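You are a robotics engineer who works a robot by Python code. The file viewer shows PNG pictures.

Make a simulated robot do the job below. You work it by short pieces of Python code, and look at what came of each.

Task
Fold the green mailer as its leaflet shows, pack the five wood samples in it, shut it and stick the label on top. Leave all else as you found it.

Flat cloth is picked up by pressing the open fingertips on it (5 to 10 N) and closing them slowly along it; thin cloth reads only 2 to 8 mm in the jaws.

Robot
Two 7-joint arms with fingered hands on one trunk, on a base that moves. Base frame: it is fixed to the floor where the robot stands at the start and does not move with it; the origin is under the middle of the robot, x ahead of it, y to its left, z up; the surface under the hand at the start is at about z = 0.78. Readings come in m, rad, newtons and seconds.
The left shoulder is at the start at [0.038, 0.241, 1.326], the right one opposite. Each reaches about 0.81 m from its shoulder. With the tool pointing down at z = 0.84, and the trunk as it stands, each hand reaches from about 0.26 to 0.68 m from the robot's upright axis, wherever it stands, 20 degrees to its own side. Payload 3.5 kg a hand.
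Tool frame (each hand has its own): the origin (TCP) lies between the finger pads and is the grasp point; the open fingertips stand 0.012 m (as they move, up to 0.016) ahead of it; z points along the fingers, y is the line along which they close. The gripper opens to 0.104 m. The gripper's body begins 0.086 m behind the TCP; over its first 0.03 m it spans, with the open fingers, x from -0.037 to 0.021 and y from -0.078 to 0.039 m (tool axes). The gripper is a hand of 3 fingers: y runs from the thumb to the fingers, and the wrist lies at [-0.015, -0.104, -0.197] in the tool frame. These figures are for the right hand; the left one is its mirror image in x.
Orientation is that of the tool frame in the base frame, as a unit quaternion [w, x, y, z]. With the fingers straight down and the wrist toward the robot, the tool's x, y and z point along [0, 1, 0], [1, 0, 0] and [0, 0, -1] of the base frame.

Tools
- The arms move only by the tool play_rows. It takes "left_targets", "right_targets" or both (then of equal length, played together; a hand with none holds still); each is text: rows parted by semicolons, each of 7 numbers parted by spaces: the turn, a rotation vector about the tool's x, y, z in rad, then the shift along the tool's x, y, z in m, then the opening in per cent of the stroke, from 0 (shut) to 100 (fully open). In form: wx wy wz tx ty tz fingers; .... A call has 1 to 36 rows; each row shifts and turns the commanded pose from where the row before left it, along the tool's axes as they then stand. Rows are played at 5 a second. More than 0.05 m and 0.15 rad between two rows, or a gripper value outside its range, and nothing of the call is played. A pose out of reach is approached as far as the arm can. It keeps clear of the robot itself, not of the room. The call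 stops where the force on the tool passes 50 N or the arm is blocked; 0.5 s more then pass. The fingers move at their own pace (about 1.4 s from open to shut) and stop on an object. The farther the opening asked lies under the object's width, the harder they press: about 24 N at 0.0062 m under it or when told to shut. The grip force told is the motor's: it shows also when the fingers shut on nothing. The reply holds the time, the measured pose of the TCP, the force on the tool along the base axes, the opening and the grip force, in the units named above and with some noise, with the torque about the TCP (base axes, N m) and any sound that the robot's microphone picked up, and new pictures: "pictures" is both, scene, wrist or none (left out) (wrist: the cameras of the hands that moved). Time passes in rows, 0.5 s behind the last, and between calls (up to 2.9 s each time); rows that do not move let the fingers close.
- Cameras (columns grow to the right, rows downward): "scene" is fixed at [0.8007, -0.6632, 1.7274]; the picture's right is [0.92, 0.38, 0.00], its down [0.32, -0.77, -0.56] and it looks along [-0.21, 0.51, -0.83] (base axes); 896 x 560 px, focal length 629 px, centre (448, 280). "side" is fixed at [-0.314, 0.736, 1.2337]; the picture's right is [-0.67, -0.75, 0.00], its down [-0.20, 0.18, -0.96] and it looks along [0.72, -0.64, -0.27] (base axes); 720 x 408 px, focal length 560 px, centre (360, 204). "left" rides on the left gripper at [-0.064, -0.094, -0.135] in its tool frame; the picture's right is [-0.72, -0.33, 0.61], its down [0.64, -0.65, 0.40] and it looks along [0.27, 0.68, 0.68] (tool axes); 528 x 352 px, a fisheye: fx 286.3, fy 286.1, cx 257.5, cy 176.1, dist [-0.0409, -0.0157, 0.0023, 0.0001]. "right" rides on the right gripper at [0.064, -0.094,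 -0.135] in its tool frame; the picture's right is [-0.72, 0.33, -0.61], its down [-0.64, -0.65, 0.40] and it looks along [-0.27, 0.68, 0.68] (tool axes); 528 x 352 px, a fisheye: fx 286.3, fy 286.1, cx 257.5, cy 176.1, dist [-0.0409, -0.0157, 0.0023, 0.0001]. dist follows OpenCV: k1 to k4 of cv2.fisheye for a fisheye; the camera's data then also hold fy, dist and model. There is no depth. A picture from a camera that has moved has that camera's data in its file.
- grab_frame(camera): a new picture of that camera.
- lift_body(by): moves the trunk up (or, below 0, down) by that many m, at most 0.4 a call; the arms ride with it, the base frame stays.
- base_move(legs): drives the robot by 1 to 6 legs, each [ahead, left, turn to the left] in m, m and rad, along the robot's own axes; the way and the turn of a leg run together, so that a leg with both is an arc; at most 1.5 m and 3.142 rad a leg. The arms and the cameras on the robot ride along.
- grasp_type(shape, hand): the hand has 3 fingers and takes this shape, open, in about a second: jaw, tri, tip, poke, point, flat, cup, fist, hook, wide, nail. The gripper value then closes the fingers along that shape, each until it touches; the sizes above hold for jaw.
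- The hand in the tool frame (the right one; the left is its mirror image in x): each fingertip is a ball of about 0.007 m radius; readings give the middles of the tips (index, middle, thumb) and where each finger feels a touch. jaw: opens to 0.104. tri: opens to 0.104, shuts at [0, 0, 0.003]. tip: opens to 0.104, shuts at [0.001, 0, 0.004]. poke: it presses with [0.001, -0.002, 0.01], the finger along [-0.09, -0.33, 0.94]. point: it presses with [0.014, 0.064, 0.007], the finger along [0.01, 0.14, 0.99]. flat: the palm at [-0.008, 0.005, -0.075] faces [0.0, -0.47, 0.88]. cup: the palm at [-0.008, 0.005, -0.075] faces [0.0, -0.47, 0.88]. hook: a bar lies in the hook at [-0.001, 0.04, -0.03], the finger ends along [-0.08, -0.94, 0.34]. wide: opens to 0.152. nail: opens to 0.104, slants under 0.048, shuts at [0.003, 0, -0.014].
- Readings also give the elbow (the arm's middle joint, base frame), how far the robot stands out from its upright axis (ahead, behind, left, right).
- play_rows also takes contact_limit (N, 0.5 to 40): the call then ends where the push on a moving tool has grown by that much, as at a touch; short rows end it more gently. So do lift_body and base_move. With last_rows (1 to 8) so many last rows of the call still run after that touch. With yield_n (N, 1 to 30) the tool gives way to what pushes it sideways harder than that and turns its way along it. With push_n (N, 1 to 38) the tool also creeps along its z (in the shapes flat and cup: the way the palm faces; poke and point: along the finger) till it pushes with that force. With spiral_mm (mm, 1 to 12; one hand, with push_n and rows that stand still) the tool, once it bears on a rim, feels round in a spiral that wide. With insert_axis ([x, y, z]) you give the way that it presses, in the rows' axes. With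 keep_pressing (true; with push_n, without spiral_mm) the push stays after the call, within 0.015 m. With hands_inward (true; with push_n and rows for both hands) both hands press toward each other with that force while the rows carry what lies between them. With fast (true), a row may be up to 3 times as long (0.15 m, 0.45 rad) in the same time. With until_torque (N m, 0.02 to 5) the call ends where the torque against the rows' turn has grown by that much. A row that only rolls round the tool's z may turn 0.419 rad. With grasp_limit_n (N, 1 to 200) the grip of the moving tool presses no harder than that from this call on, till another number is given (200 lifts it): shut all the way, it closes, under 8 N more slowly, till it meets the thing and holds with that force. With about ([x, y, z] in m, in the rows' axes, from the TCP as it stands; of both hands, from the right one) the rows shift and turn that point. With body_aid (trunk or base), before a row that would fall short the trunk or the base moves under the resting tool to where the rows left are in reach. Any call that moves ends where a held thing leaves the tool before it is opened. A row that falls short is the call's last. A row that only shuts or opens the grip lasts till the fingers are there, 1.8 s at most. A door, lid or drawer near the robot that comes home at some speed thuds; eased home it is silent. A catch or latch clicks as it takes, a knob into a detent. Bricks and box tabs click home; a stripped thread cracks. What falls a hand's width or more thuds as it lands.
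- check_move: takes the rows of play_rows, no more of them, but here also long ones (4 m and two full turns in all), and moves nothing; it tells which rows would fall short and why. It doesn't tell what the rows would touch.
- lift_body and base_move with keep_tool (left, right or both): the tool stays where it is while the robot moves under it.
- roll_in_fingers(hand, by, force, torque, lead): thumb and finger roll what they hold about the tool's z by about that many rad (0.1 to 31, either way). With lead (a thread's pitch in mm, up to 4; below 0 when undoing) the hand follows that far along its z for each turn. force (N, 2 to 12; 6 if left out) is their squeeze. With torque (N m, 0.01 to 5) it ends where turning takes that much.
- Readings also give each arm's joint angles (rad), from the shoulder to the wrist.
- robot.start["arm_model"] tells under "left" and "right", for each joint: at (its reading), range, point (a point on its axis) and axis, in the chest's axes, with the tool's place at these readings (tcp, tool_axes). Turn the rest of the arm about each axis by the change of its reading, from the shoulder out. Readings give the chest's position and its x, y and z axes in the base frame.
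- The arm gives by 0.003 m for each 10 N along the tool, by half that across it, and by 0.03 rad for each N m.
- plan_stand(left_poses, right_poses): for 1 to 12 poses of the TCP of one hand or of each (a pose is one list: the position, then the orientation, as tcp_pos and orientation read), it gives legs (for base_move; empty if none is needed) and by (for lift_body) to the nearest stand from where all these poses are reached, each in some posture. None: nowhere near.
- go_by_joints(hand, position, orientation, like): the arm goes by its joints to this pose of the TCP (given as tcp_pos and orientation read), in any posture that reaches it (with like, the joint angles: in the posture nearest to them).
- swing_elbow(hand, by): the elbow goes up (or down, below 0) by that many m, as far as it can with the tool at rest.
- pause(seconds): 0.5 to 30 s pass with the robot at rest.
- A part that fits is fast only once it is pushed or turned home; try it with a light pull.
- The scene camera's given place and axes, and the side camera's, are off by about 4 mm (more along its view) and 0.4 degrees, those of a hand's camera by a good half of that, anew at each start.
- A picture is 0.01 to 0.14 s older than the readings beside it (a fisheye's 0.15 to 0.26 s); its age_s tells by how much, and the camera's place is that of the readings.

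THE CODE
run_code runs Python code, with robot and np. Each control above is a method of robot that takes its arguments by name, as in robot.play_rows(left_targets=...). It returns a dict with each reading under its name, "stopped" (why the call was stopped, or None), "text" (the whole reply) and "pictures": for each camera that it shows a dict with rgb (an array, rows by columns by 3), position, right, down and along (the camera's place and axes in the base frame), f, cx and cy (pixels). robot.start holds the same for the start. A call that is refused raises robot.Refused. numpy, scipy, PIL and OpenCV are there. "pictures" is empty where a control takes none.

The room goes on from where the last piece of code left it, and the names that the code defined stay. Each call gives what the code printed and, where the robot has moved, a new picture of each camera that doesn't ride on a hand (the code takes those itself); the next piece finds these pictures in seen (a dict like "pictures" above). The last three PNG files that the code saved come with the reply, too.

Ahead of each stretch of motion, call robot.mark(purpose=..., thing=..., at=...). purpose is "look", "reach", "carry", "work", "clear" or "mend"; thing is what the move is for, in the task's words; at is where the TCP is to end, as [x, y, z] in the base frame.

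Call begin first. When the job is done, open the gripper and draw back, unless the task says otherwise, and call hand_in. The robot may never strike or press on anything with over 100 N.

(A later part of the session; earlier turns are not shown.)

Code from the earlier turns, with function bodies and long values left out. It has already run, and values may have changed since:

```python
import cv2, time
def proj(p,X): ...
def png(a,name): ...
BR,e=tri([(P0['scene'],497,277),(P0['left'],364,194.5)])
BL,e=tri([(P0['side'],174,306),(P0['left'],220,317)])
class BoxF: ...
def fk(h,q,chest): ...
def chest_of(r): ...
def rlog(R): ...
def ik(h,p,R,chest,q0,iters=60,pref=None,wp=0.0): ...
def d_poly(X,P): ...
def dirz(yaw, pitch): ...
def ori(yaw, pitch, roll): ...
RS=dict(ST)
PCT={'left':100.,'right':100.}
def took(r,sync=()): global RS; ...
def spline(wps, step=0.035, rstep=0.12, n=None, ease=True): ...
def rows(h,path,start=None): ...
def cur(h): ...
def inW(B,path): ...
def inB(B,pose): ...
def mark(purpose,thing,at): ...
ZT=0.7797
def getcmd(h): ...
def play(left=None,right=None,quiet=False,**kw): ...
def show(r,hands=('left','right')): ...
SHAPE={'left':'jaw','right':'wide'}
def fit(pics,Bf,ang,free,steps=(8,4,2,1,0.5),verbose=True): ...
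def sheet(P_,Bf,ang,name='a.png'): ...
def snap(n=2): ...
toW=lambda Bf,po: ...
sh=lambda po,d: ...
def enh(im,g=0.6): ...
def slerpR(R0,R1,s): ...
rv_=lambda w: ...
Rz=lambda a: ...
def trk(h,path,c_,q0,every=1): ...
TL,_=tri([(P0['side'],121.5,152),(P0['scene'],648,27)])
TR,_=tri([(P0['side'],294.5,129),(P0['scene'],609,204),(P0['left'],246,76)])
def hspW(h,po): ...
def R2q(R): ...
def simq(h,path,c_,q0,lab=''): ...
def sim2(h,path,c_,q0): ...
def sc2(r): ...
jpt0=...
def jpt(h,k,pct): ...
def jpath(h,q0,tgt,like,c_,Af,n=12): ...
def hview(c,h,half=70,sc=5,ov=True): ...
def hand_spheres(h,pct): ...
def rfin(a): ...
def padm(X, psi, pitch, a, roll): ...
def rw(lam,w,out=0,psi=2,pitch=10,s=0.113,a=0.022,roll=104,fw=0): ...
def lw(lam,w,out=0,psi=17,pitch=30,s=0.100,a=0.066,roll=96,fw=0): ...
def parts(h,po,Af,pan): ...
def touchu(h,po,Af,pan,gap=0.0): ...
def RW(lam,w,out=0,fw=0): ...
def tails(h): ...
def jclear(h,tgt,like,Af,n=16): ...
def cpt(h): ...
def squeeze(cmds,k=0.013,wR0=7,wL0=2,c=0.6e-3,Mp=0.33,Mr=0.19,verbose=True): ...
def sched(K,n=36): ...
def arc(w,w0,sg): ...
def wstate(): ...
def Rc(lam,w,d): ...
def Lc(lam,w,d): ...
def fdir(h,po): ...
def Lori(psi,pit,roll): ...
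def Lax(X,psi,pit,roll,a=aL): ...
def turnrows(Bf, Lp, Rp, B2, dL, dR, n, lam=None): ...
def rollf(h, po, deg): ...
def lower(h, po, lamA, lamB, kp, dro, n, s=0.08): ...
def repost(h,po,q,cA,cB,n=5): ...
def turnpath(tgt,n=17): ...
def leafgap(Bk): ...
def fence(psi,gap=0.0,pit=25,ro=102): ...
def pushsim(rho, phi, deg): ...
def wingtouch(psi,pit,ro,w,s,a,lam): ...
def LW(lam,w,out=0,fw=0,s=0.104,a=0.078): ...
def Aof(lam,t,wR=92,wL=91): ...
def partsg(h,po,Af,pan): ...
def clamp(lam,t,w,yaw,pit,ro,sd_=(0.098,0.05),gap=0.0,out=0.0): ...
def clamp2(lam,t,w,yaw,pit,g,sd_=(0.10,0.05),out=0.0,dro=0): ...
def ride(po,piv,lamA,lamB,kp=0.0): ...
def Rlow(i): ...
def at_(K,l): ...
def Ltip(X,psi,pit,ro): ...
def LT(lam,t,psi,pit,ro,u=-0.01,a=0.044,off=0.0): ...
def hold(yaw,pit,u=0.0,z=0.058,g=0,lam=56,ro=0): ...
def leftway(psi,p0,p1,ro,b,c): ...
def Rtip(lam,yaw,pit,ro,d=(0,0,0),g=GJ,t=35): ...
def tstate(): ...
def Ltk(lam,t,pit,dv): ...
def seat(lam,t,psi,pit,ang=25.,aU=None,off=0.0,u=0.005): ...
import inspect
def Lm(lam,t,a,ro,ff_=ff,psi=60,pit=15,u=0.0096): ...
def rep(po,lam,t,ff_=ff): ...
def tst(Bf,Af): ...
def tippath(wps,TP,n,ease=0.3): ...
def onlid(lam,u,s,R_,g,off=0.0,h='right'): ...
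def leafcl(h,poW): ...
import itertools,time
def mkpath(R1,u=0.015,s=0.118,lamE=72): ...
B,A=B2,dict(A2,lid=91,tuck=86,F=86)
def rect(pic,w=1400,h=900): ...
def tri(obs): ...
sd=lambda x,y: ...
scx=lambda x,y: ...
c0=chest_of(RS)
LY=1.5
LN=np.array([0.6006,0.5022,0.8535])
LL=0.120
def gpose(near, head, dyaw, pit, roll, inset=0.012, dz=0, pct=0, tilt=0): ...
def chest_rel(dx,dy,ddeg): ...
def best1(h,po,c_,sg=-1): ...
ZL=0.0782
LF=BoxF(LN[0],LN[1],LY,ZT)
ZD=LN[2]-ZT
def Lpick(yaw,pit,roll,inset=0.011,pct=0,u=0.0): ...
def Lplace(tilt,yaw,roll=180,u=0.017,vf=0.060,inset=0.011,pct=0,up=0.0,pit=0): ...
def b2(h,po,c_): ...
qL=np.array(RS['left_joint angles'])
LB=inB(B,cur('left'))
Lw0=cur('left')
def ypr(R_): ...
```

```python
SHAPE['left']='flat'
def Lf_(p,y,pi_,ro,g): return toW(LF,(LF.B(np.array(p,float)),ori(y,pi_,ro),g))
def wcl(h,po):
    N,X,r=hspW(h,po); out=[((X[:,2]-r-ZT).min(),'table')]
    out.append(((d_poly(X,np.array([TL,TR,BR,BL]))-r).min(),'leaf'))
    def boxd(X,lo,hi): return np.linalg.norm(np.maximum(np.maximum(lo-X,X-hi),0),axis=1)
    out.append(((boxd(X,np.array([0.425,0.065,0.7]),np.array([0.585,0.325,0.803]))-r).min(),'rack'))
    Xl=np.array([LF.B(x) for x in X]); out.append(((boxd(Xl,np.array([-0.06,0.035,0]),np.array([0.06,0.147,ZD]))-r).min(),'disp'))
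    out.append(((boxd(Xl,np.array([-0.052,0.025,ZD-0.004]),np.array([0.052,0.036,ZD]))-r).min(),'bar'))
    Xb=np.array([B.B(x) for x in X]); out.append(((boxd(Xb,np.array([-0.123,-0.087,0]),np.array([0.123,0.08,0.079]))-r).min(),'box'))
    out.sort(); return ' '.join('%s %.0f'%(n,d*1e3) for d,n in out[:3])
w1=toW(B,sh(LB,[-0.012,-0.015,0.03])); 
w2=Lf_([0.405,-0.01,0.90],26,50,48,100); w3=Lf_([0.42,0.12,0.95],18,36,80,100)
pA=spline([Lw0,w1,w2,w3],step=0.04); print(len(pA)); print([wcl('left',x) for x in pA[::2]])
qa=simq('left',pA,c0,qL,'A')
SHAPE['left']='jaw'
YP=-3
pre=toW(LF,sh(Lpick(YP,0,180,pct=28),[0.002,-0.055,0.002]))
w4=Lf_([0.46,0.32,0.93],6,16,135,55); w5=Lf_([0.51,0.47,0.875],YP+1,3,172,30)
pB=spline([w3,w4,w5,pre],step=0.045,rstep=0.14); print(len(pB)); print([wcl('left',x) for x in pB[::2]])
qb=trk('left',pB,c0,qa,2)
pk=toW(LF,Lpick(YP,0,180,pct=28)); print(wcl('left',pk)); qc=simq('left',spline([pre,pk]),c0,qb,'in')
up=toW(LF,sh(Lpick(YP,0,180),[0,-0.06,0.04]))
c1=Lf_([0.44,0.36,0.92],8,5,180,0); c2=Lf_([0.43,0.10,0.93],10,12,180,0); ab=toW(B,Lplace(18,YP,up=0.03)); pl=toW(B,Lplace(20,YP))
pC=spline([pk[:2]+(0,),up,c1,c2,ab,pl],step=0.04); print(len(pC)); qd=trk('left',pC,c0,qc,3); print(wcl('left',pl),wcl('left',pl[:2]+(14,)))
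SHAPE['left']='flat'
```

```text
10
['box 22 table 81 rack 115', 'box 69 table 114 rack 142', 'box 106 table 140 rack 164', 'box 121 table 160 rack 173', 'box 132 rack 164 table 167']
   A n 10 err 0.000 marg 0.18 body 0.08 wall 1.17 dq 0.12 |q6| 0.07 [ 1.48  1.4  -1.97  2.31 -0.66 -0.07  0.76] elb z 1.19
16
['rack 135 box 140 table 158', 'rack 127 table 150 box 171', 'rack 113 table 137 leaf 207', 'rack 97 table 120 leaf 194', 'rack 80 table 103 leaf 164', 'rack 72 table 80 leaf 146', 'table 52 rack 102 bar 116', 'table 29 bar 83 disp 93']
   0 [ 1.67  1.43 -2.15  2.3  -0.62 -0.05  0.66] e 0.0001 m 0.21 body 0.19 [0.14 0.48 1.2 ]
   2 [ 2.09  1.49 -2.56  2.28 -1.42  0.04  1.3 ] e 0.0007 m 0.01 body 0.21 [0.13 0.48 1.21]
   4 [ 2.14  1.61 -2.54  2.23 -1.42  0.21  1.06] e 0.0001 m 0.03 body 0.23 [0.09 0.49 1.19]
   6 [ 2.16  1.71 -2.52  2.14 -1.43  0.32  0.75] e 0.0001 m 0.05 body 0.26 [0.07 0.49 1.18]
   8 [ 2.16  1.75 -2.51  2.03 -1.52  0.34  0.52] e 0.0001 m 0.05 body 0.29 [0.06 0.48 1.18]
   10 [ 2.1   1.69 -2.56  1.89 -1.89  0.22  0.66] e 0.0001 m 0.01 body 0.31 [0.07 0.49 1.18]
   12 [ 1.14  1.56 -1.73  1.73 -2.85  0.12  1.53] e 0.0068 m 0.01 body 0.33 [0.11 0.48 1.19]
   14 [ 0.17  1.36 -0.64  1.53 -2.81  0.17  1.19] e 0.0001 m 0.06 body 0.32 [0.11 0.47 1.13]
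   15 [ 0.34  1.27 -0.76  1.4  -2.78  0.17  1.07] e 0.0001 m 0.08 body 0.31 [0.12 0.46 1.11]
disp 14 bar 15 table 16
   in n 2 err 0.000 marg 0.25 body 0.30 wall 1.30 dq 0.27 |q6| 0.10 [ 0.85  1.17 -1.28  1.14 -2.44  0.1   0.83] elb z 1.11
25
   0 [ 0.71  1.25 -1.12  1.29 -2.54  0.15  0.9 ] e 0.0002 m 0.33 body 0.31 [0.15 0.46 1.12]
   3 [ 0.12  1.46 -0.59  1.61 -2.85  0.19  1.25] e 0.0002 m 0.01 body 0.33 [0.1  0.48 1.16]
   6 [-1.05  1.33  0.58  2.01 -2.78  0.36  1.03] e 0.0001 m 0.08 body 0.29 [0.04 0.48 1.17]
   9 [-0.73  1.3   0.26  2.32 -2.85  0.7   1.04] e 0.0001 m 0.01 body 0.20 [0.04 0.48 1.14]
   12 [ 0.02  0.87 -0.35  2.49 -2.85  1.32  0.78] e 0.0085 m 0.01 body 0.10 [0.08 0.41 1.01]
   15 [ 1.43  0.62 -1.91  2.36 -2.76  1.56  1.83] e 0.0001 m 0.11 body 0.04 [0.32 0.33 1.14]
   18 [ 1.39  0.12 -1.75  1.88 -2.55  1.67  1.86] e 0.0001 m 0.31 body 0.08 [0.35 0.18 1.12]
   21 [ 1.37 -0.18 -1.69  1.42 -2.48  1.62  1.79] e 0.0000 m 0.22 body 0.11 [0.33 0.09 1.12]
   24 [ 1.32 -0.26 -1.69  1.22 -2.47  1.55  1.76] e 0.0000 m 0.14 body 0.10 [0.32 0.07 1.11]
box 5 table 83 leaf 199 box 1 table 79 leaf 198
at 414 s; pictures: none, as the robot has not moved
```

```python
def fkpath(h,qa,qb,n,g0,g1,c_):
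    return [(lambda f:(f[0],f[1],g0+(g1-g0)*s_))(fk(h,qa+(qb-qa)*s_,c_)) for s_ in np.linspace(0,1,n+1)[1:]]
SHAPE['left']='flat'
w1=toW(B,sh(LB,[-0.010,-0.012,0.028])); w2=toW(B,(LB[0]+[-0.04,-0.005,0.085],slerpR(LB[1],ori(20,35,70),0.45),100))
pA=spline([Lw0,w1,w2],step=0.03); qa=simq('left',pA,c0,qL,'A'); print([wcl('left',x) for x in pA])
SHAPE['left']='jaw'; print('jaw',wcl('left',w2))
for YP in (-3,-6):
  pre=toW(LF,(np.array([0.004,-0.05,ZD+0.003]),ori(YP-7,0,180),28))
  for qs in ([0.6,1.2,-1.0,1.5,0.2,-0.4,-1.8],[0.9,1.25,-1.4,1.5,0.1,-0.4,-1.5],[1.2,1.25,-1.8,1.5,0.0,-0.4,-1.2]):
    qp,e,pts=ik('left',pre[0],pre[1],c0,qs,80); print('YP',YP,'pre',qp.round(2),'%.4f'%e)
    qm=(qa+qp)/2; qm[5]=-0.75
    pB=fkpath('left',qa,qm,7,100,64,c0)+fkpath('left',qm,qp,7,64,28,c0); pB=spline([w2]+pB[1::2][:-1]+[pre],step=0.045,rstep=0.14)
    qb=simq('left',pB,c0,qa,'B'); print('     ',[wcl('left',x).split(' ')[:2] for x in pB[::3]])
    pk=toW(LF,Lpick(YP,0,180,pct=28)); qc=simq('left',spline([pre,pk],step=0.015),c0,qb,'in')
    up=toW(LF,(np.array([0,-0.05,ZD+0.03]),ori(YP-4,0,180),0))
    c1=Lf_([0.49,0.38,0.91],-12,3,180,0); c2=Lf_([0.48,0.10,0.93],-10,10,180,0); ab=toW(B,Lplace(18,YP,up=0.03)); pl=toW(B,Lplace(20,YP))
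    pC=spline([pk[:2]+(0,),up,c1,c2,ab,pl],step=0.04); qd=simq('left',pC,c0,qc,'carry')
SHAPE['left']='flat'
```

```text
A n 5 err 0.000 marg 0.32 body 0.07 wall 1.17 dq 0.08 |q6| 0.66 [ 1.2   0.74 -1.9   2.2  -0.46 -0.76  1.02] elb z 1.09
['box 16 table 76 rack 111', 'box 37 table 93 rack 125', 'box 60 table 104 rack 140', 'box 77 table 113 rack 151', 'box 86 table 118 rack 158']
jaw box 47 table 70 rack 82
YP -3 pre [ 0.45  1.28 -0.92  1.48  0.07 -0.35 -1.66] 0.0001
   B n 21 err 0.000 marg 0.01 body 0.08 wall 1.20 dq 0.11 |q6| 0.45 [ 1.69  1.21 -2.56  1.48 -0.51 -0.45 -0.59] elb z 1.19
      [['box', '31'], ['box', '-1'], ['rack', '26'], ['rack', '-8'], ['rack', '-11'], ['table', '-3'], ['table', '7']]
   in n 5 err 0.000 marg 0.04 body 0.30 wall 1.29 dq 0.15 |q6| 0.18 [ 1.41  1.13 -2.18  1.14 -1.03 -0.18 -0.19] elb z 1.16
   carry n 24 err 0.000 marg 0.01 body 0.09 wall 0.90 dq 0.26 |q6| 0.26 [ 1.5  -0.3  -1.91  1.22  0.93 -1.41 -1.25] elb z 1.15
YP -3 pre [ 0.77  1.32 -1.33  1.48 -0.11 -0.35 -1.37] 0.0002
   B n 21 err 0.000 marg 0.01 body 0.08 wall 1.20 dq 0.11 |q6| 0.45 [ 1.69  1.21 -2.56  1.48 -0.51 -0.45 -0.59] elb z 1.19
      [['box', '31'], ['box', '-2'], ['rack', '26'], ['rack', '-5'], ['rack', '-10'], ['table', '3'], ['table', '10']]
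   in n 5 err 0.000 marg 0.04 body 0.30 wall 1.29 dq 0.15 |q6| 0.18 [ 1.41  1.13 -2.18  1.14 -1.03 -0.18 -0.2 ] elb z 1.16
   carry n 24 err 0.000 marg 0.01 body 0.09 wall 0.90 dq 0.26 |q6| 0.26 [ 1.5  -0.3  -1.91  1.22  0.93 -1.41 -1.25] elb z 1.15
YP -3 pre [ 1.1   1.33 -1.75  1.48 -0.25 -0.36 -1.12] 0.0002
   B n 21 err 0.000 marg 0.01 body 0.08 wall 1.20 dq 0.11 |q6| 0.45 [ 1.69  1.21 -2.56  1.48 -0.51 -0.45 -0.59] elb z 1.19
      [['box', '31'], ['box', '-3'], ['rack', '27'], ['rack', '1'], ['rack', '-10'], ['rack', '8'], ['table', '13']]
   in n 5 err 0.000 marg 0.04 body 0.30 wall 1.29 dq 0.15 |q6| 0.18 [ 1.41  1.13 -2.18  1.14 -1.03 -0.18 -0.2 ] elb z 1.16
   carry n 24 err 0.000 marg 0.01 body 0.09 wall 0.90 dq 0.26 |q6| 0.26 [ 1.5  -0.3  -1.91  1.22  0.93 -1.41 -1.25] elb z 1.15
YP -6 pre [ 0.46  1.27 -0.91  1.5   0.07 -0.42 -1.64] 0.0000
   B n 20 err 0.000 marg 0.01 body 0.08 wall 1.20 dq 0.13 |q6| 0.50 [ 1.69  1.19 -2.56  1.5  -0.39 -0.5  -0.66] elb z 1.19
      [['box', '31'], ['box', '-2'], ['rack', '21'], ['rack', '-9'], ['rack', '-11'], ['table', '1'], ['table', '13']]
   in n 5 err 0.000 marg 0.03 body 0.30 wall 1.29 dq 0.09 |q6| 0.24 [ 1.48  1.1  -2.29  1.18 -0.74 -0.24 -0.39] elb z 1.16
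   carry n 24 err 0.000 marg 0.01 body 0.09 wall 0.89 dq 0.19 |q6| 0.31 [ 1.49 -0.34 -1.91  1.15  0.94 -1.44 -1.25] elb z 1.15
YP -6 pre [ 0.79  1.31 -1.35  1.5  -0.07 -0.42 -1.37] 0.0001
   B n 20 err 0.000 marg 0.01 body 0.08 wall 1.20 dq 0.12 |q6| 0.50 [ 1.69  1.19 -2.56  1.5  -0.39 -0.5  -0.66] elb z 1.19
      [['box', '30'], ['box', '-4'], ['rack', '20'], ['rack', '-8'], ['rack', '-10'], ['table', '4'], ['table', '14']]
   in n 5 err 0.000 marg 0.03 body 0.30 wall 1.29 dq 0.09 |q6| 0.24 [ 1.48  1.1  -2.29  1.18 -0.74 -0.24 -0.39] elb z 1.16
   carry n 24 err 0.000 marg 0.01 body 0.09 wall 0.89 dq 0.19 |q6| 0.31 [ 1.49 -0.34 -1.91  1.15  0.94 -1.44 -1.25] elb z 1.15
YP -6 pre [ 1.13  1.31 -1.77  1.5  -0.18 -0.43 -1.15] 0.0001
   B n 20 err 0.000 marg 0.01 body 0.08 wall 1.20 dq 0.12 |q6| 0.50 [ 1.69  1.19 -2.56  1.5  -0.39 -0.5  -0.66] elb z 1.19
      [['box', '30'], ['box', '-5'], ['rack', '20'], ['rack', '-4'], ['rack', '-10'], ['table', '9'], ['table', '15']]
   in n 5 err 0.000 marg 0.03 body 0.30 wall 1.29 dq 0.09 |q6| 0.24 [ 1.48  1.1  -2.29  1.18 -0.74 -0.24 -0.39] elb z 1.16
   carry n 24 err 0.000 marg 0.01 body 0.09 wall 0.89 dq 0.19 |q6| 0.31 [ 1.49 -0.34 -1.91  1.15  0.94 -1.44 -1.25] elb z 1.15
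at 414 s; pictures: none, as the robot has not moved
```

```python
SHAPE['left']='flat'
w1=toW(B,sh(LB,[-0.010,-0.012,0.035])); w2=toW(B,(LB[0]+[-0.06,-0.005,0.14],slerpR(LB[1],ori(15,35,60),0.5),100))
pA=spline([Lw0,w1,w2],step=0.04); qa=simq('left',pA,c0,qL,'A'); print(w2[0])
SHAPE['left']='jaw'; YP=-3
for zz,back in [(0.06,0.09),(0.09,0.10)]:
  hi=toW(LF,(np.array([0.01,-back,ZD+zz]),ori(-12,6,172),100))
  for qs in ([0.5,1.3,-0.9,1.6,0.2,-0.4,-1.8],[0.9,1.3,-1.4,1.6,0.1,-0.4,-1.5]):
    qp,e,pts=ik('left',hi[0],hi[1],c0,qs,80); print('hi',hi[0].round(3),qp.round(2),'%.4f'%e)
    pB=fkpath('left',qa,qp,12,100,100,c0); print('    ',[' '.join(wcl('left',x).split(' ')[:2]) for x in pB], np.array([x[0][2] for x in pB]).round(3))
    pre=toW(LF,(np.array([0.002,-0.035,ZD+0.001]),ori(YP-2,0,180),28)); m_=toW(LF,(np.array([0.005,-0.062,ZD+0.016]),ori(YP-6,2,178),40))
    pth=spline([hi,m_,pre],step=0.025); qb=simq('left',pth,c0,qp,'B'); print('    ',[' '.join(wcl('left',x).split(' ')[:2]) for x in pth])
    pk=toW(LF,Lpick(YP,0,180,pct=28)); qc=simq('left',spline([pre,pk],step=0.015),c0,qb,'in')
    up=toW(LF,(np.array([0,-0.05,ZD+0.03]),ori(YP-4,0,180),0))
    c1=Lf_([0.49,0.38,0.91],-12,3,180,0); c2=Lf_([0.48,0.10,0.93],-10,10,180,0); ab=toW(B,Lplace(18,YP,up=0.03)); pl=toW(B,Lplace(20,YP))
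    pC=spline([pk[:2]+(0,),up,c1,c2,ab,pl],step=0.04); qd=simq('left',pC,c0,qc,'carry')
SHAPE['left']='flat'
```

```text
   A n 5 err 0.000 marg 0.13 body 0.05 wall 1.17 dq 0.13 |q6| 0.68 [ 1.27  0.82 -1.87  2.38 -0.37 -0.9   1.  ] elb z 1.11
[ 0.4009 -0.0307  0.9385]
hi [0.511 0.49  0.914] [ 0.43  1.57 -0.91  1.77  0.43 -0.36 -1.69] 0.0001
     ['box 67', 'box 44', 'box 54', 'rack 50', 'rack 31', 'rack 16', 'rack 6', 'rack 1', 'rack 6', 'table 33', 'table 47', 'table 64'] [0.92  0.902 0.887 0.873 0.863 0.856 0.853 0.855 0.862 0.874 0.891 0.913]
   B n 7 err 0.000 marg 0.76 body 0.31 wall 1.32 dq 0.10 |q6| 0.20 [ 0.54  1.26 -0.99  1.36  0.21 -0.2  -1.85] elb z 1.12
     ['table 61', 'table 56', 'table 48', 'table 40', 'table 32', 'table 24', 'table 17']
   in n 4 err 0.000 marg 0.97 body 0.30 wall 1.30 dq 0.13 |q6| 0.08 [ 0.92  1.17 -1.39  1.14  0.47 -0.08 -2.03] elb z 1.12
   carry n 24 err 0.000 marg 0.09 body 0.05 wall 0.90 dq 0.21 |q6| 0.17 [ 0.91 -0.32 -1.18  1.22  0.04 -1.71 -1.79] elb z 1.02
hi [0.511 0.49  0.914] [ 0.96  1.57 -1.44  1.77  0.43 -0.36 -1.69] 0.0001
     ['box 65', 'box 44', 'box 58', 'rack 53', 'rack 37', 'rack 25', 'rack 17', 'rack 13', 'rack 14', 'rack 36', 'table 51', 'table 64'] [0.92  0.903 0.89  0.88  0.872 0.868 0.867 0.869 0.874 0.884 0.897 0.913]
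   B n 7 err 0.000 marg 0.76 body 0.31 wall 1.32 dq 0.10 |q6| 0.20 [ 0.83  1.3  -1.37  1.36 -0.15 -0.2  -1.37] elb z 1.13
     ['table 61', 'table 56', 'table 48', 'table 40', 'table 32', 'table 24', 'table 17']
   in n 4 err 0.000 marg 1.01 body 0.30 wall 1.30 dq 0.07 |q6| 0.07 [ 1.03  1.18 -1.56  1.14 -0.03 -0.07 -1.46] elb z 1.13
   carry n 24 err 0.000 marg 0.14 body 0.08 wall 0.91 dq 0.17 |q6| 0.16 [ 1.13 -0.26 -1.45  1.22  0.39 -1.66 -1.56] elb z 1.06
hi [0.501 0.49  0.944] [ 0.43  1.67 -0.91  1.85  0.47 -0.36 -1.66] 0.0001
     ['box 68', 'box 47', 'box 61', 'rack 54', 'rack 37', 'rack 24', 'rack 17', 'rack 15', 'rack 26', 'rack 54', 'table 73', 'table 94'] [0.92  0.904 0.889 0.877 0.868 0.864 0.864 0.869 0.88  0.896 0.917 0.943]
   B n 7 err 0.000 marg 0.68 body 0.31 wall 1.32 dq 0.10 |q6| 0.20 [ 0.56  1.27 -1.01  1.36  0.18 -0.2  -1.81] elb z 1.12
     ['table 85', 'table 72', 'table 57', 'table 43', 'table 32', 'table 23', 'table 17']
   in n 4 err 0.000 marg 1.01 body 0.30 wall 1.30 dq 0.12 |q6| 0.08 [ 0.93  1.17 -1.41  1.14  0.43 -0.08 -1.99] elb z 1.12
   carry n 24 err 0.000 marg 0.09 body 0.05 wall 0.90 dq 0.19 |q6| 0.17 [ 0.92 -0.31 -1.2   1.22  0.07 -1.71 -1.77] elb z 1.03
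hi [0.501 0.49  0.944] [ 0.98  1.65 -1.41  1.85  0.56 -0.39 -1.8 ] 0.0002
     ['box 66', 'box 47', 'box 64', 'rack 59', 'rack 45', 'rack 36', 'rack 30', 'rack 29', 'rack 34', 'rack 58', 'table 78', 'table 94'] [0.921 0.906 0.895 0.886 0.881 0.879 0.881 0.886 0.895 0.907 0.923 0.943]
   B n 7 err 0.000 marg 0.68 body 0.31 wall 1.32 dq 0.13 |q6| 0.20 [ 0.85  1.3  -1.41  1.36 -0.18 -0.2  -1.33] elb z 1.14
     ['table 85', 'table 72', 'table 57', 'table 43', 'table 32', 'table 23', 'table 17']
   in n 4 err 0.000 marg 1.00 body 0.30 wall 1.30 dq 0.07 |q6| 0.07 [ 1.03  1.18 -1.57  1.14 -0.07 -0.07 -1.42] elb z 1.13
   carry n 24 err 0.000 marg 0.14 body 0.08 wall 0.91 dq 0.17 |q6| 0.16 [ 1.15 -0.26 -1.47  1.22  0.42 -1.65 -1.54] elb z 1.07
at 414 s; pictures: none, as the robot has not moved
```

```python
RB=inB(B,cur('right')); qR=np.array(RS['right_joint angles']); PCT['right']=4
hi=toW(LF,(np.array([0.01,-0.10,ZD+0.085]),ori(-12,6,172),100))
for d2,fr in [([-0.09,0.03,0.15],0.5),([-0.12,0.05,0.16],0.6),([-0.12,0.05,0.16],0.85)]:
    SHAPE['left']='flat'
    w1=toW(B,sh(LB,[-0.012,-0.010,0.04])); w2=toW(B,(LB[0]+d2,slerpR(LB[1],ori(15,35,60),fr),100))
    pA=spline([Lw0,w1,w2],step=0.04); qa=simq('left',pA,c0,qL,'A'); print('    ',[' '.join(wcl('left',x).split(' ')[:2]) for x in pA])
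    SHAPE['left']='jaw'
    for qs in ([1.1,1.65,-1.55,1.85,0.4,-0.4,-1.6],):
        qp,e,pts=ik('left',hi[0],hi[1],c0,qs,80); print('hi',hi[0].round(3),qp.round(2),'%.4f'%e)
        pB=[w2]+fkpath('left',qa,qp,12,100,100,c0); print('    ',[' '.join(wcl('left',x).split(' ')[:2]) for x in pB])
SHAPE['left']='flat'
Rw=(np.array([0.095,0.035,0.128]),RB[1],4); pR=inW(B,spline([RB,sh(RB,[0.002,0.002,0.016]),Rw],step=0.03)); qrw=simq('right',pR,c0,qR,'right')
for yaw in (0,):
    pf=(np.array([0.012,0.056,0.09]),RB[1],4); q=simq('right',inW(B,spline([Rw,pf])),c0,qrw,'far'); print(wcl('right',toW(B,pf)))
print(ypr(RB[1]))
```

```text
A n 6 err 0.000 marg 0.18 body 0.07 wall 1.17 dq 0.11 |q6| 0.67 [ 1.35  0.95 -1.86  2.34 -0.33 -0.72  1.03] elb z 1.14
     ['box 23', 'box 50', 'box 82', 'box 107', 'box 126', 'box 133']
hi [0.501 0.49  0.939] [ 1.08  1.64 -1.51  1.85  0.54 -0.38 -1.79] 0.0001
     ['box 101', 'box 81', 'box 78', 'rack 96', 'rack 79', 'rack 66', 'rack 56', 'rack 49', 'rack 46', 'rack 50', 'rack 68', 'table 80', 'table 89']
   A n 7 err 0.000 marg 0.18 body 0.07 wall 1.17 dq 0.11 |q6| 0.61 [ 1.38  1.06 -1.86  2.32 -0.37 -0.61  1.03] elb z 1.15
     ['box 23', 'box 48', 'box 77', 'box 102', 'box 122', 'box 129', 'box 134']
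hi [0.501 0.49  0.939] [ 1.08  1.64 -1.51  1.85  0.54 -0.38 -1.79] 0.0001
     ['box 113', 'box 101', 'box 105', 'rack 108', 'rack 93', 'rack 79', 'rack 68', 'rack 61', 'rack 56', 'rack 60', 'rack 76', 'table 83', 'table 89']
   A n 7 err 0.000 marg 0.18 body 0.07 wall 1.17 dq 0.11 |q6| 0.67 [ 1.33  1.04 -1.87  2.33 -0.53 -0.69  0.99] elb z 1.14
     ['box 23', 'box 48', 'box 77', 'box 102', 'box 119', 'box 123', 'box 126']
hi [0.501 0.49  0.939] [ 1.08  1.64 -1.51  1.85  0.54 -0.38 -1.79] 0.0001
     ['box 112', 'box 97', 'box 103', 'rack 101', 'rack 84', 'rack 71', 'rack 61', 'rack 54', 'rack 50', 'rack 55', 'rack 74', 'table 81', 'table 89']
   right n 6 err 0.000 marg 0.59 body 0.20 wall 0.39 dq 0.25 |q6| 0.74 [ 1.44  0.41 -1.56  0.63 -0.75  1.18  1.87] elb z 1.14
   far n 4 err 0.002 marg 0.16 body 0.15 wall 0.45 dq 0.16 |q6| 1.15 [ 1.38  0.06 -1.54  0.2  -0.74  1.19  1.76] elb z 1.12
box -3 table 76 leaf 102
(np.float64(-112.53105017747272), np.float64(74.3390962011313), np.float64(47.729455005635465))
at 414 s; pictures: none, as the robot has not moved
```

```python
R0=ori(-42,85,0); res=[]; SHAPE['left']='jaw'; plB=Lplace(20,-3,pct=10)
def lowest(R_,g=4,h='right'):
    N,C,r=hand_spheres(h,g); X=C@R_.T; d=X[:,2]-r; i=d.argmin(); return N[i],X[i]-[0,0,r[i]]
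def odist(pl_,pr_):
    N,C,r=hand_spheres('left',pl_[2]); X=pl_[0]+C@pl_[1].T; N2,C2,r2=hand_spheres('right',pr_[2]); Y=pr_[0]+C2@pr_[1].T
    return (np.linalg.norm(X[:,None]-Y[None],axis=2)-r[:,None]-r2[None]).min()
for wx,wy,wz in itertools.product([-8,0,8,16],[0,10,20,30],[10,22,35,50]):
    R1=rv_(np.radians([wx,wy,0.]))@rv_(np.radians([0,0,wz*1.]))@R0; n,lo=lowest(R1)
    W_=[RB,(np.array([0.095,0.035,0.128]),R1,4),(np.array([0.017,0.048,0.082])-lo,R1,4),(np.array([0.017,-0.05,0.079])-lo,R1,4)]
    q,st_=sim2('right',inW(B,spline(W_,step=0.03)),c0,qR)
    res.append((int(st_[0]<0.002),min(st_[1],0.5)+min(st_[5],0.3),wx,wy,wz,n,st_.round(2),round(odist(plB,W_[2]),3),R1[:,2].round(2)))
res.sort(key=lambda x:(-x[0],-x[1]))
for x in res[:14]: print(x[2:])
SHAPE['left']='flat'
```

```text
(-8, 0, 22, 'mid3', array([0.  , 0.52, 0.19, 0.38, 0.19, 0.63, 1.14]), np.float64(0.049), array([-0.08, -0.1 , -0.99]))
(-8, 20, 10, 'th3', array([0.  , 0.65, 0.19, 0.37, 0.2 , 0.53, 1.11]), np.float64(0.061), array([-0.41, -0.08, -0.91]))
(0, 0, 35, 'th3', array([0.  , 0.6 , 0.18, 0.39, 0.21, 0.71, 1.14]), np.float64(0.058), array([-0.08,  0.02, -1.  ]))
(0, 10, 22, 'th3', array([0.  , 0.77, 0.2 , 0.37, 0.18, 0.52, 1.12]), np.float64(0.055), array([-0.25,  0.04, -0.97]))
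(0, 20, 10, 'th3', array([0.  , 0.79, 0.21, 0.36, 0.16, 0.38, 1.11]), np.float64(0.046), array([-0.41,  0.05, -0.91]))
(0, 20, 22, 'th3', array([0.  , 0.64, 0.19, 0.37, 0.2 , 0.61, 1.1 ]), np.float64(0.059), array([-0.41,  0.04, -0.91]))
(0, 30, 10, 'th3', array([0.  , 0.73, 0.19, 0.36, 0.18, 0.51, 1.08]), np.float64(0.058), array([-0.56,  0.05, -0.83]))
(8, 0, 35, 'th3', array([0.  , 0.74, 0.2 , 0.38, 0.17, 0.54, 1.14]), np.float64(0.051), array([-0.08,  0.16, -0.98]))
(8, 10, 22, 'th3', array([0.  , 0.78, 0.21, 0.36, 0.15, 0.34, 1.12]), np.float64(0.04), array([-0.25,  0.17, -0.95]))
(8, 10, 35, 'th3', array([0.  , 0.77, 0.19, 0.37, 0.18, 0.6 , 1.11]), np.float64(0.054), array([-0.26,  0.16, -0.95]))
(8, 20, 22, 'th3', array([0.  , 0.85, 0.2 , 0.36, 0.16, 0.48, 1.09]), np.float64(0.052), array([-0.41,  0.17, -0.89]))
(8, 20, 35, 'th3', array([0.  , 0.6 , 0.18, 0.37, 0.2 , 0.71, 1.09]), np.float64(0.059), array([-0.42,  0.15, -0.89]))
(8, 30, 10, 'th3', array([0.  , 0.89, 0.2 , 0.35, 0.15, 0.42, 1.07]), np.float64(0.051), array([-0.55,  0.18, -0.81]))
(8, 30, 22, 'th3', array([0.  , 0.67, 0.19, 0.36, 0.19, 0.64, 1.07]), np.float64(0.057), array([-0.56,  0.17, -0.81]))
at 414 s; pictures: none, as the robot has not moved
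```

```python
RP=rv_(np.radians([2,3,0.]))@rv_(np.radians([0,0,35.]))@R0; print(lowest(RP))
Rw=(np.array([0.095,0.03,0.13]),RP,4)
w1=toW(B,sh(LB,[-0.012,-0.010,0.04])); w2=toW(B,(LB[0]+[-0.12,0.05,0.16],slerpR(LB[1],ori(15,35,60),0.6),100))
pA=spline([Lw0,w1,w2],n=8); pR=inW(B,spline([RB,sh(RB,[0.001,0.001,0.02]),(np.array([0.05,-0.005,0.125]),slerpR(RB[1],RP,0.5),4),Rw],n=8))
print(len(pA),len(pR),min(odist(a,b) for a,b in zip(pA,pR)),[' '.join(wcl('right',x).split(' ')[:2]) for x in pR])
print(robot.check_move(left_targets=rows('left',pA),right_targets=rows('right',pR))['text'].split('\n')[0])
mark('clear','mailer',pA[-1][0])
r=play(left=pA,right=pR); RB=Rw
P=snap()
B2,A2=fit(list(P.values()),B,dict(A,lid=90),['x','y','yaw','lid','F'],steps=(4,2,1,0.5))
sheet(P,B2,A2)
```

```text
('th3', array([ 0.011 , -0.0021, -0.0135]))
8 8 0.03386431714529004 ['box 11', 'box 20', 'box 26', 'box 31', 'box 34', 'box 36', 'box 37', 'box 38']
every row is in reach
t 416.5 stopped: None
  left p [0.4504 0.0332 0.9566] dcmd mm [ 0.3 -0.9 -1.9] drot [-0.002 -0.001 -0.007] F [0.2, -0.1, -0.7] T [-0.04, -0.02, 0.01] w 0.0001 0.1
     q [1.344, 1.059, -1.824, 2.313, -0.374, -0.592, 1.012] elbow [0.2355, 0.4252, 1.1505] wall 1.27
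  right p [ 0.5768 -0.2401  0.9094] dcmd mm [ 0.6  0.4 -0.3] drot [-0.002  0.002  0.001] F [-0.4, -0.5, -0.2] T [0.0, 0.0, 0.0] w 0.0036 0.2
     q [1.459, 0.496, -1.566, 0.85, -0.859, 1.094, 1.721] elbow [0.304, -0.4297, 1.1512] wall 0.42
fit [ 0.5395 -0.1533] 5.4 shift mm 4.75 1.5 {'B': 90.0, 'wR': 90, 'F': 88, 'eFR': 92, 'eBR': 91, 'oR': 90, 'iR': 180, 'lid': 93.5, 'tuck': 86, 'wL': 90, 'eBL': 90, 'eFL': 90, 'oL': 90, 'iL': 180} cost 1968
at 417 s; pictures: scene, side, a.png
```

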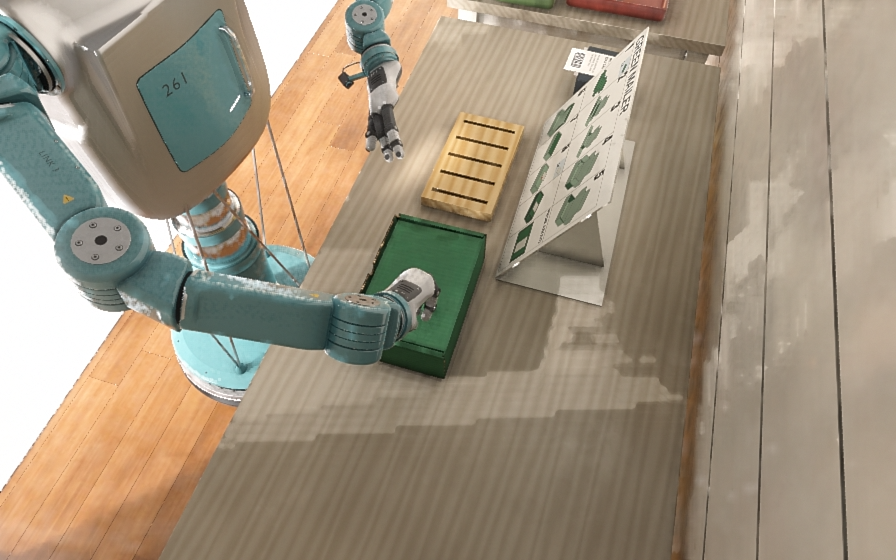

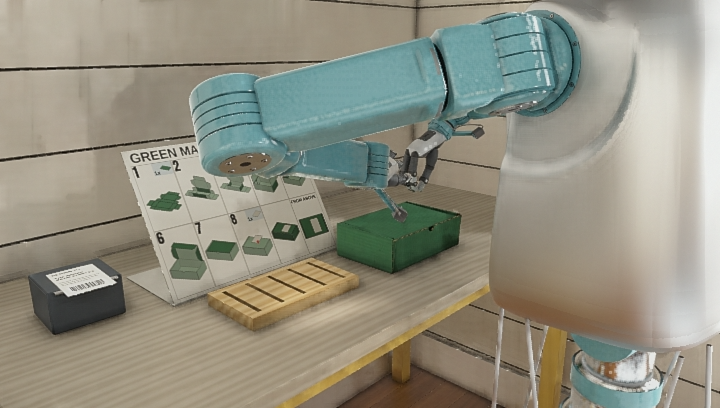

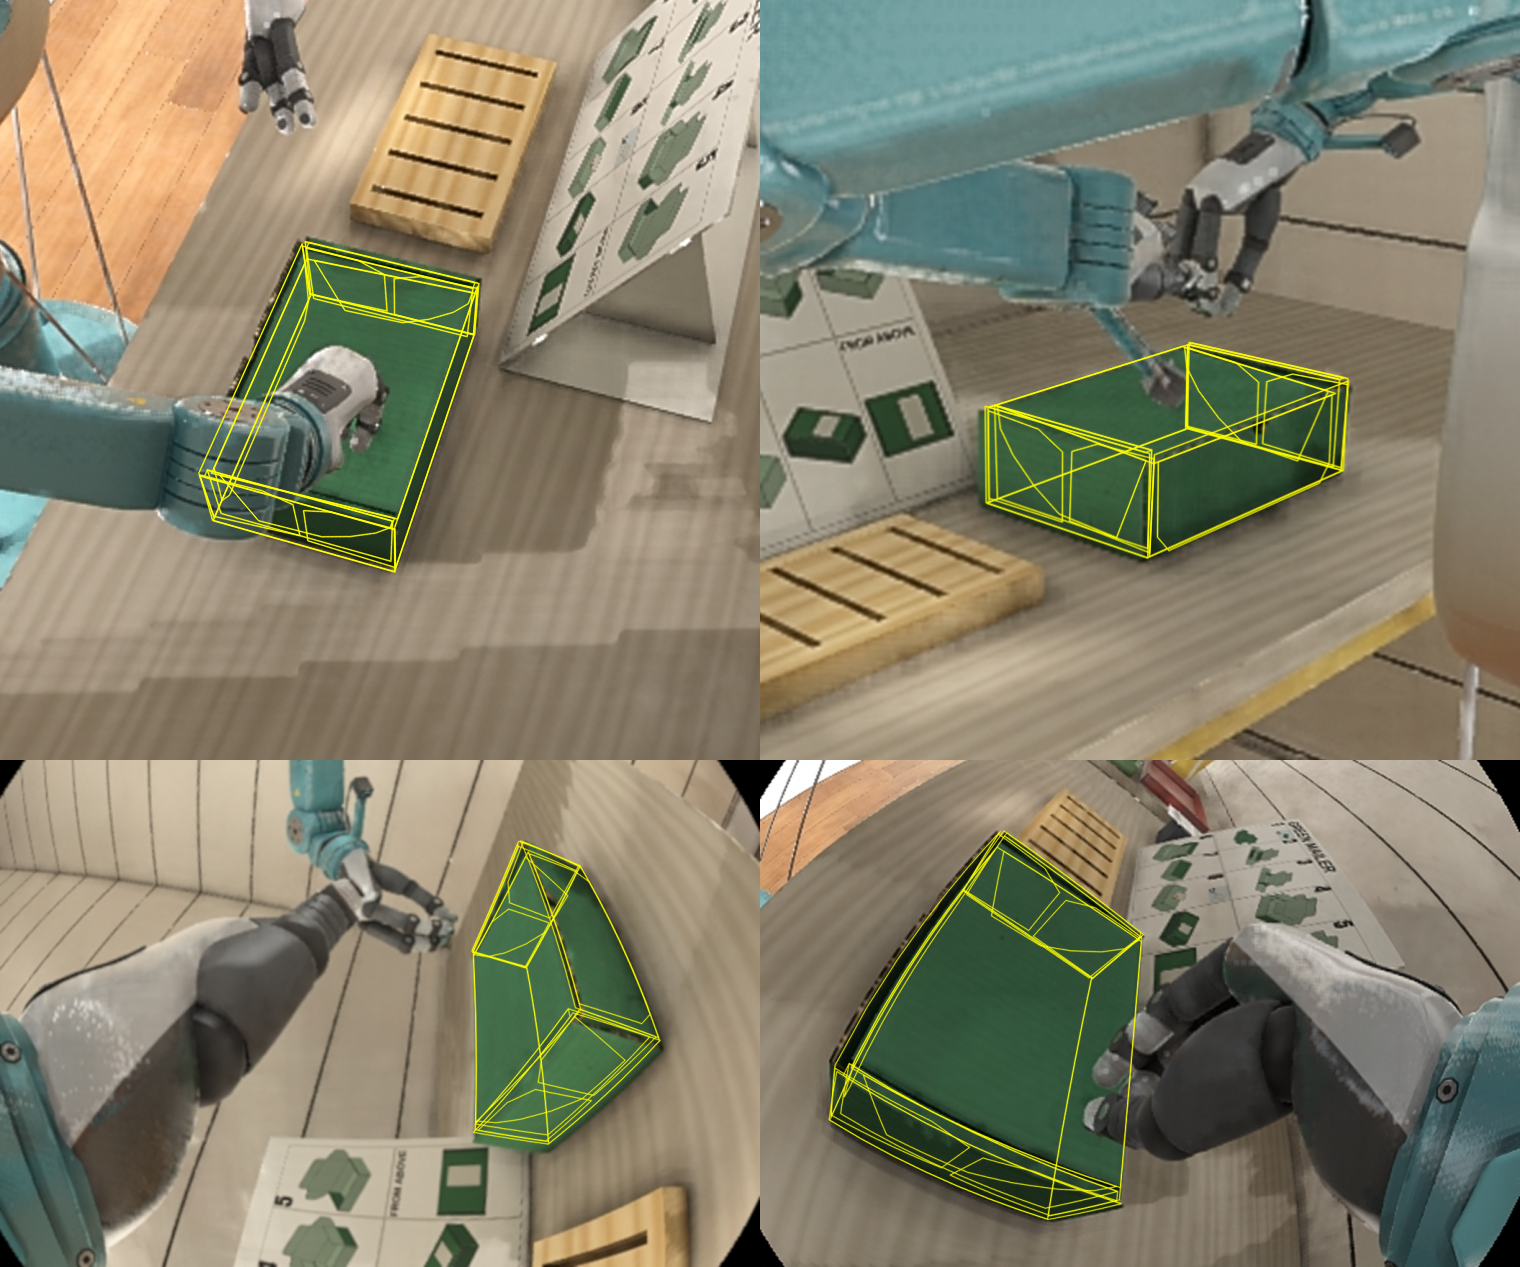

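```python
Pshut=P
a=cv2.resize(enh(P['side']['rgb'])[190:285,325:475],None,fx=6,fy=6,interpolation=cv2.INTER_CUBIC)
b=cv2.resize(enh(P['left']['rgb'])[40:290,310:480],(388,570),interpolation=cv2.INTER_CUBIC)
c=cv2.resize(enh(P['right']['rgb'])[30:330,30:300],(513,570),interpolation=cv2.INTER_CUBIC)
png(np.concatenate([a,b,c],1),'b.png')
png(cv2.resize(enh(P['scene']['rgb'])[200:390,340:500],None,fx=5,fy=5,interpolation=cv2.INTER_CUBIC),'c.png')
B=BoxF(0.5380,-0.1505,5.35,ZT); A=dict(A,lid=91,F=86)
for k in P:
    fit([P[k]],B,A,['x','y','yaw','F'],steps=(2,1,0.5))
```

```text
fit [ 0.539  -0.1449] 5.95 shift mm -5.5 1.5 {'B': 90.0, 'wR': 90, 'F': 85, 'eFR': 92, 'eBR': 91, 'oR': 90, 'iR': 180, 'lid': 91, 'tuck': 86, 'wL': 90, 'eBL': 90, 'eFL': 90, 'oL': 90, 'iL': 180} cost 240
fit [ 0.5428 -0.1538] 4.95 shift mm 3.75 4.5 {'B': 90.0, 'wR': 90, 'F': 86, 'eFR': 92, 'eBR': 91, 'oR': 90, 'iR': 180, 'lid': 91, 'tuck': 86, 'wL': 90, 'eBL': 90, 'eFL': 90, 'oL': 90, 'iL': 180} cost 276
fit [ 0.5389 -0.1492] 5.45 shift mm -1.25 1.0 {'B': 90.0, 'wR': 90, 'F': 88, 'eFR': 92, 'eBR': 91, 'oR': 90, 'iR': 180, 'lid': 91, 'tuck': 86, 'wL': 90, 'eBL': 90, 'eFL': 90, 'oL': 90, 'iL': 180} cost 391
fit [ 0.5365 -0.1451] 5.75 shift mm -5.5 -1.0 {'B': 90.0, 'wR': 90, 'F': 85, 'eFR': 92, 'eBR': 91, 'oR': 90, 'iR': 180, 'lid': 91, 'tuck': 86, 'wL': 90, 'eBL': 90, 'eFL': 90, 'oL': 90, 'iL': 180} cost 184
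at 417 s; pictures: b.png, c.png
```

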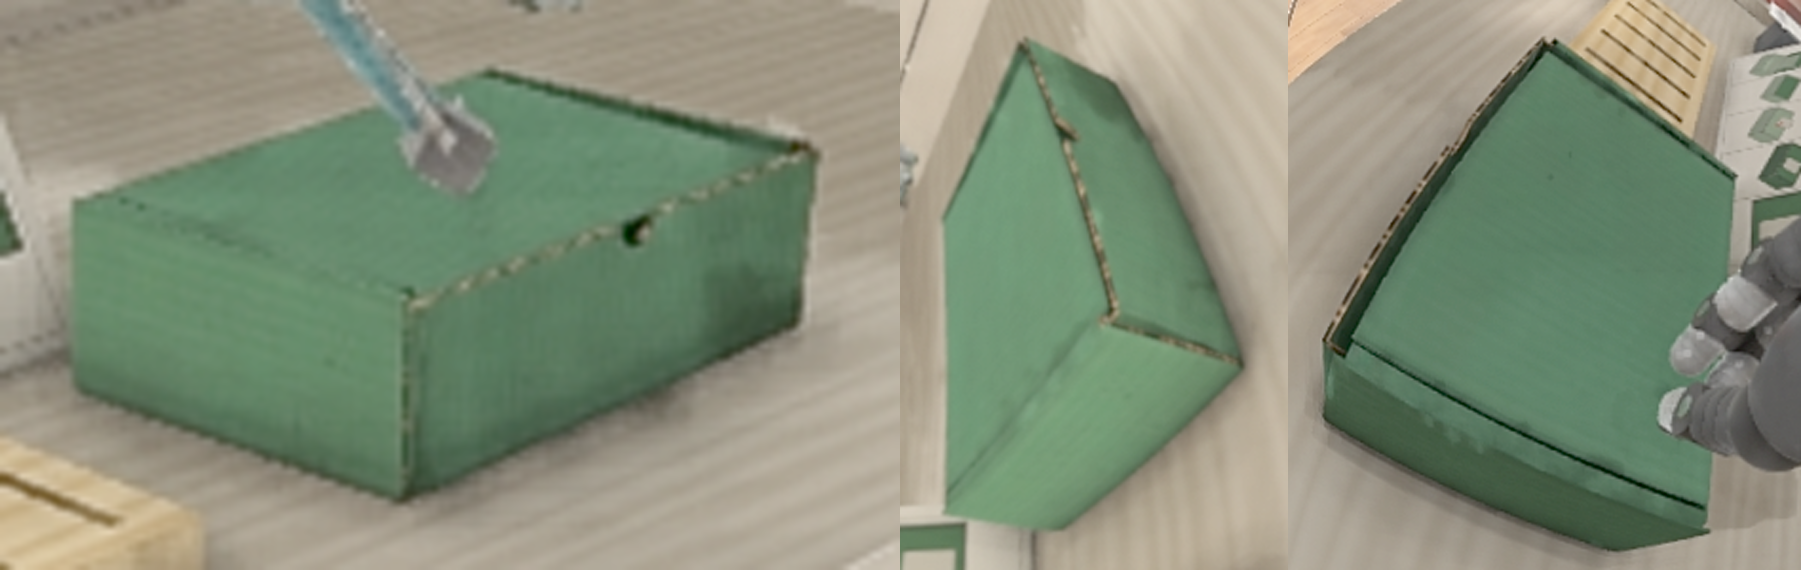

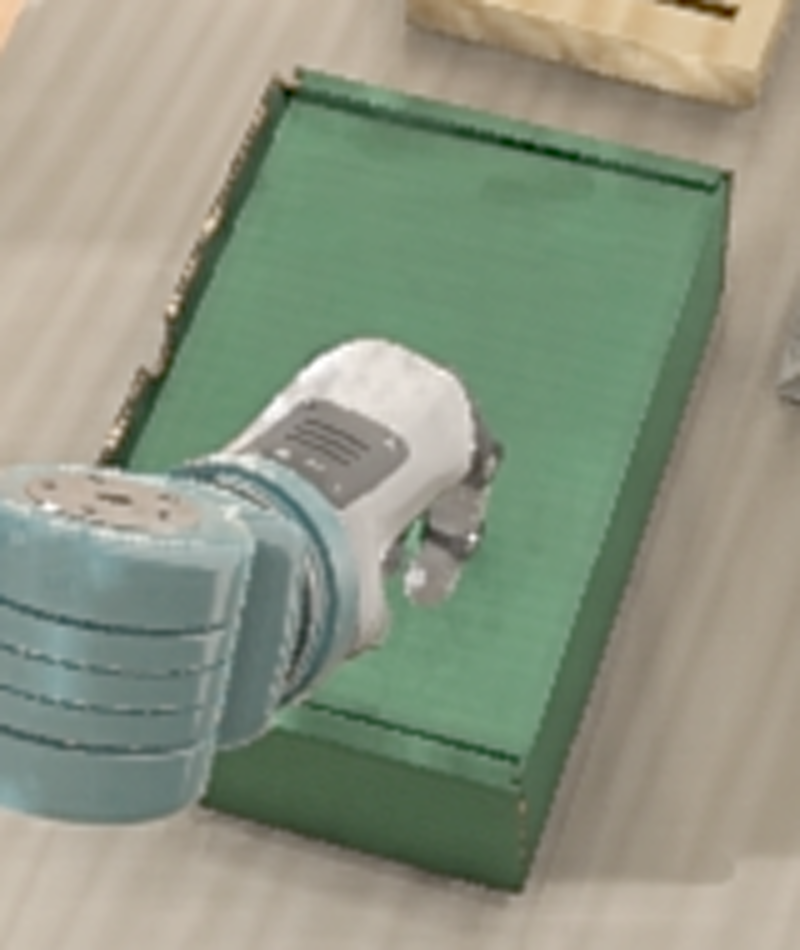

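```python
B=BoxF(0.5390,-0.1490,5.45,ZT)
mark('reach','label',hi[0])
r=took(robot.grasp_type(shape='jaw',hand='left')); SHAPE['left']='jaw'; PCT['left']=100
qa=np.array(RS['left_joint angles']); c0=chest_of(RS)
qp,e,pts=ik('left',hi[0],hi[1],c0,[1.1,1.65,-1.55,1.85,0.4,-0.4,-1.6],80); print(qp.round(2),e)
print([' '.join(wcl('left',x).split(' ')[:2]) for x in fkpath('left',qa,qp,12,100,100,c0)])
r=took(robot.go_by_joints(hand='left',position=[float(x) for x in hi[0]],orientation=[float(x) for x in R2q(hi[1])],like=[float(x) for x in qp]))
getcmd('left'); getcmd('right'); c0=chest_of(RS); show(r)
P=snap()
def lab_over(pic,corners,sc=3):
    im=cv2.resize(enh(pic['rgb']),None,fx=sc,fy=sc,interpolation=cv2.INTER_CUBIC)
    for i in range(len(corners)):
        X=np.linspace(corners[i],corners[(i+1)%len(corners)],12); uv=(proj(pic,X)+0.5)*sc-0.5
        cv2.polylines(im,[np.int32(uv*8)],False,(255,0,0),1,cv2.LINE_AA,3)
    return im
LC=LF.W(np.array([[-0.0385,0,ZD],[0.0385,0,ZD],[0.0385,LL,ZD],[-0.0385,LL,ZD]]))
png(lab_over(P['left'],LC),'a.png')
```

```text
[ 1.08  1.64 -1.52  1.84  0.53 -0.38 -1.79] 0.00014273423620269642
['box 101', 'box 106', 'rack 108', 'rack 93', 'rack 79', 'rack 69', 'rack 61', 'rack 56', 'rack 60', 'rack 76', 'table 84', 'table 89']
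t 420.9 stopped: None
  left p [0.501  0.489  0.9389] dcmd mm [ 0.4 -0.8  0.8] drot [-0.    -0.002  0.002] F [0.4, -0.5, 0.3] T [-0.01, 0.02, -0.02] w 0.0987 0.0
     q [1.035, 1.642, -1.475, 1.848, 0.527, -0.382, -1.775] elbow [0.0862, 0.4882, 1.2124] wall 1.35
  right p [ 0.5769 -0.2417  0.9082] dcmd mm [ 1.  -1.1 -1.2] drot [-0.002  0.002 -0.001] F [0.5, 0.0, 0.1] T [0.01, 0.0, -0.02] w 0.0036 0.0
     q [1.461, 0.499, -1.564, 0.853, -0.862, 1.094, 1.724] elbow [0.3037, -0.4272, 1.1489] wall 0.42
at 421 s; pictures: scene, side, a.png
```

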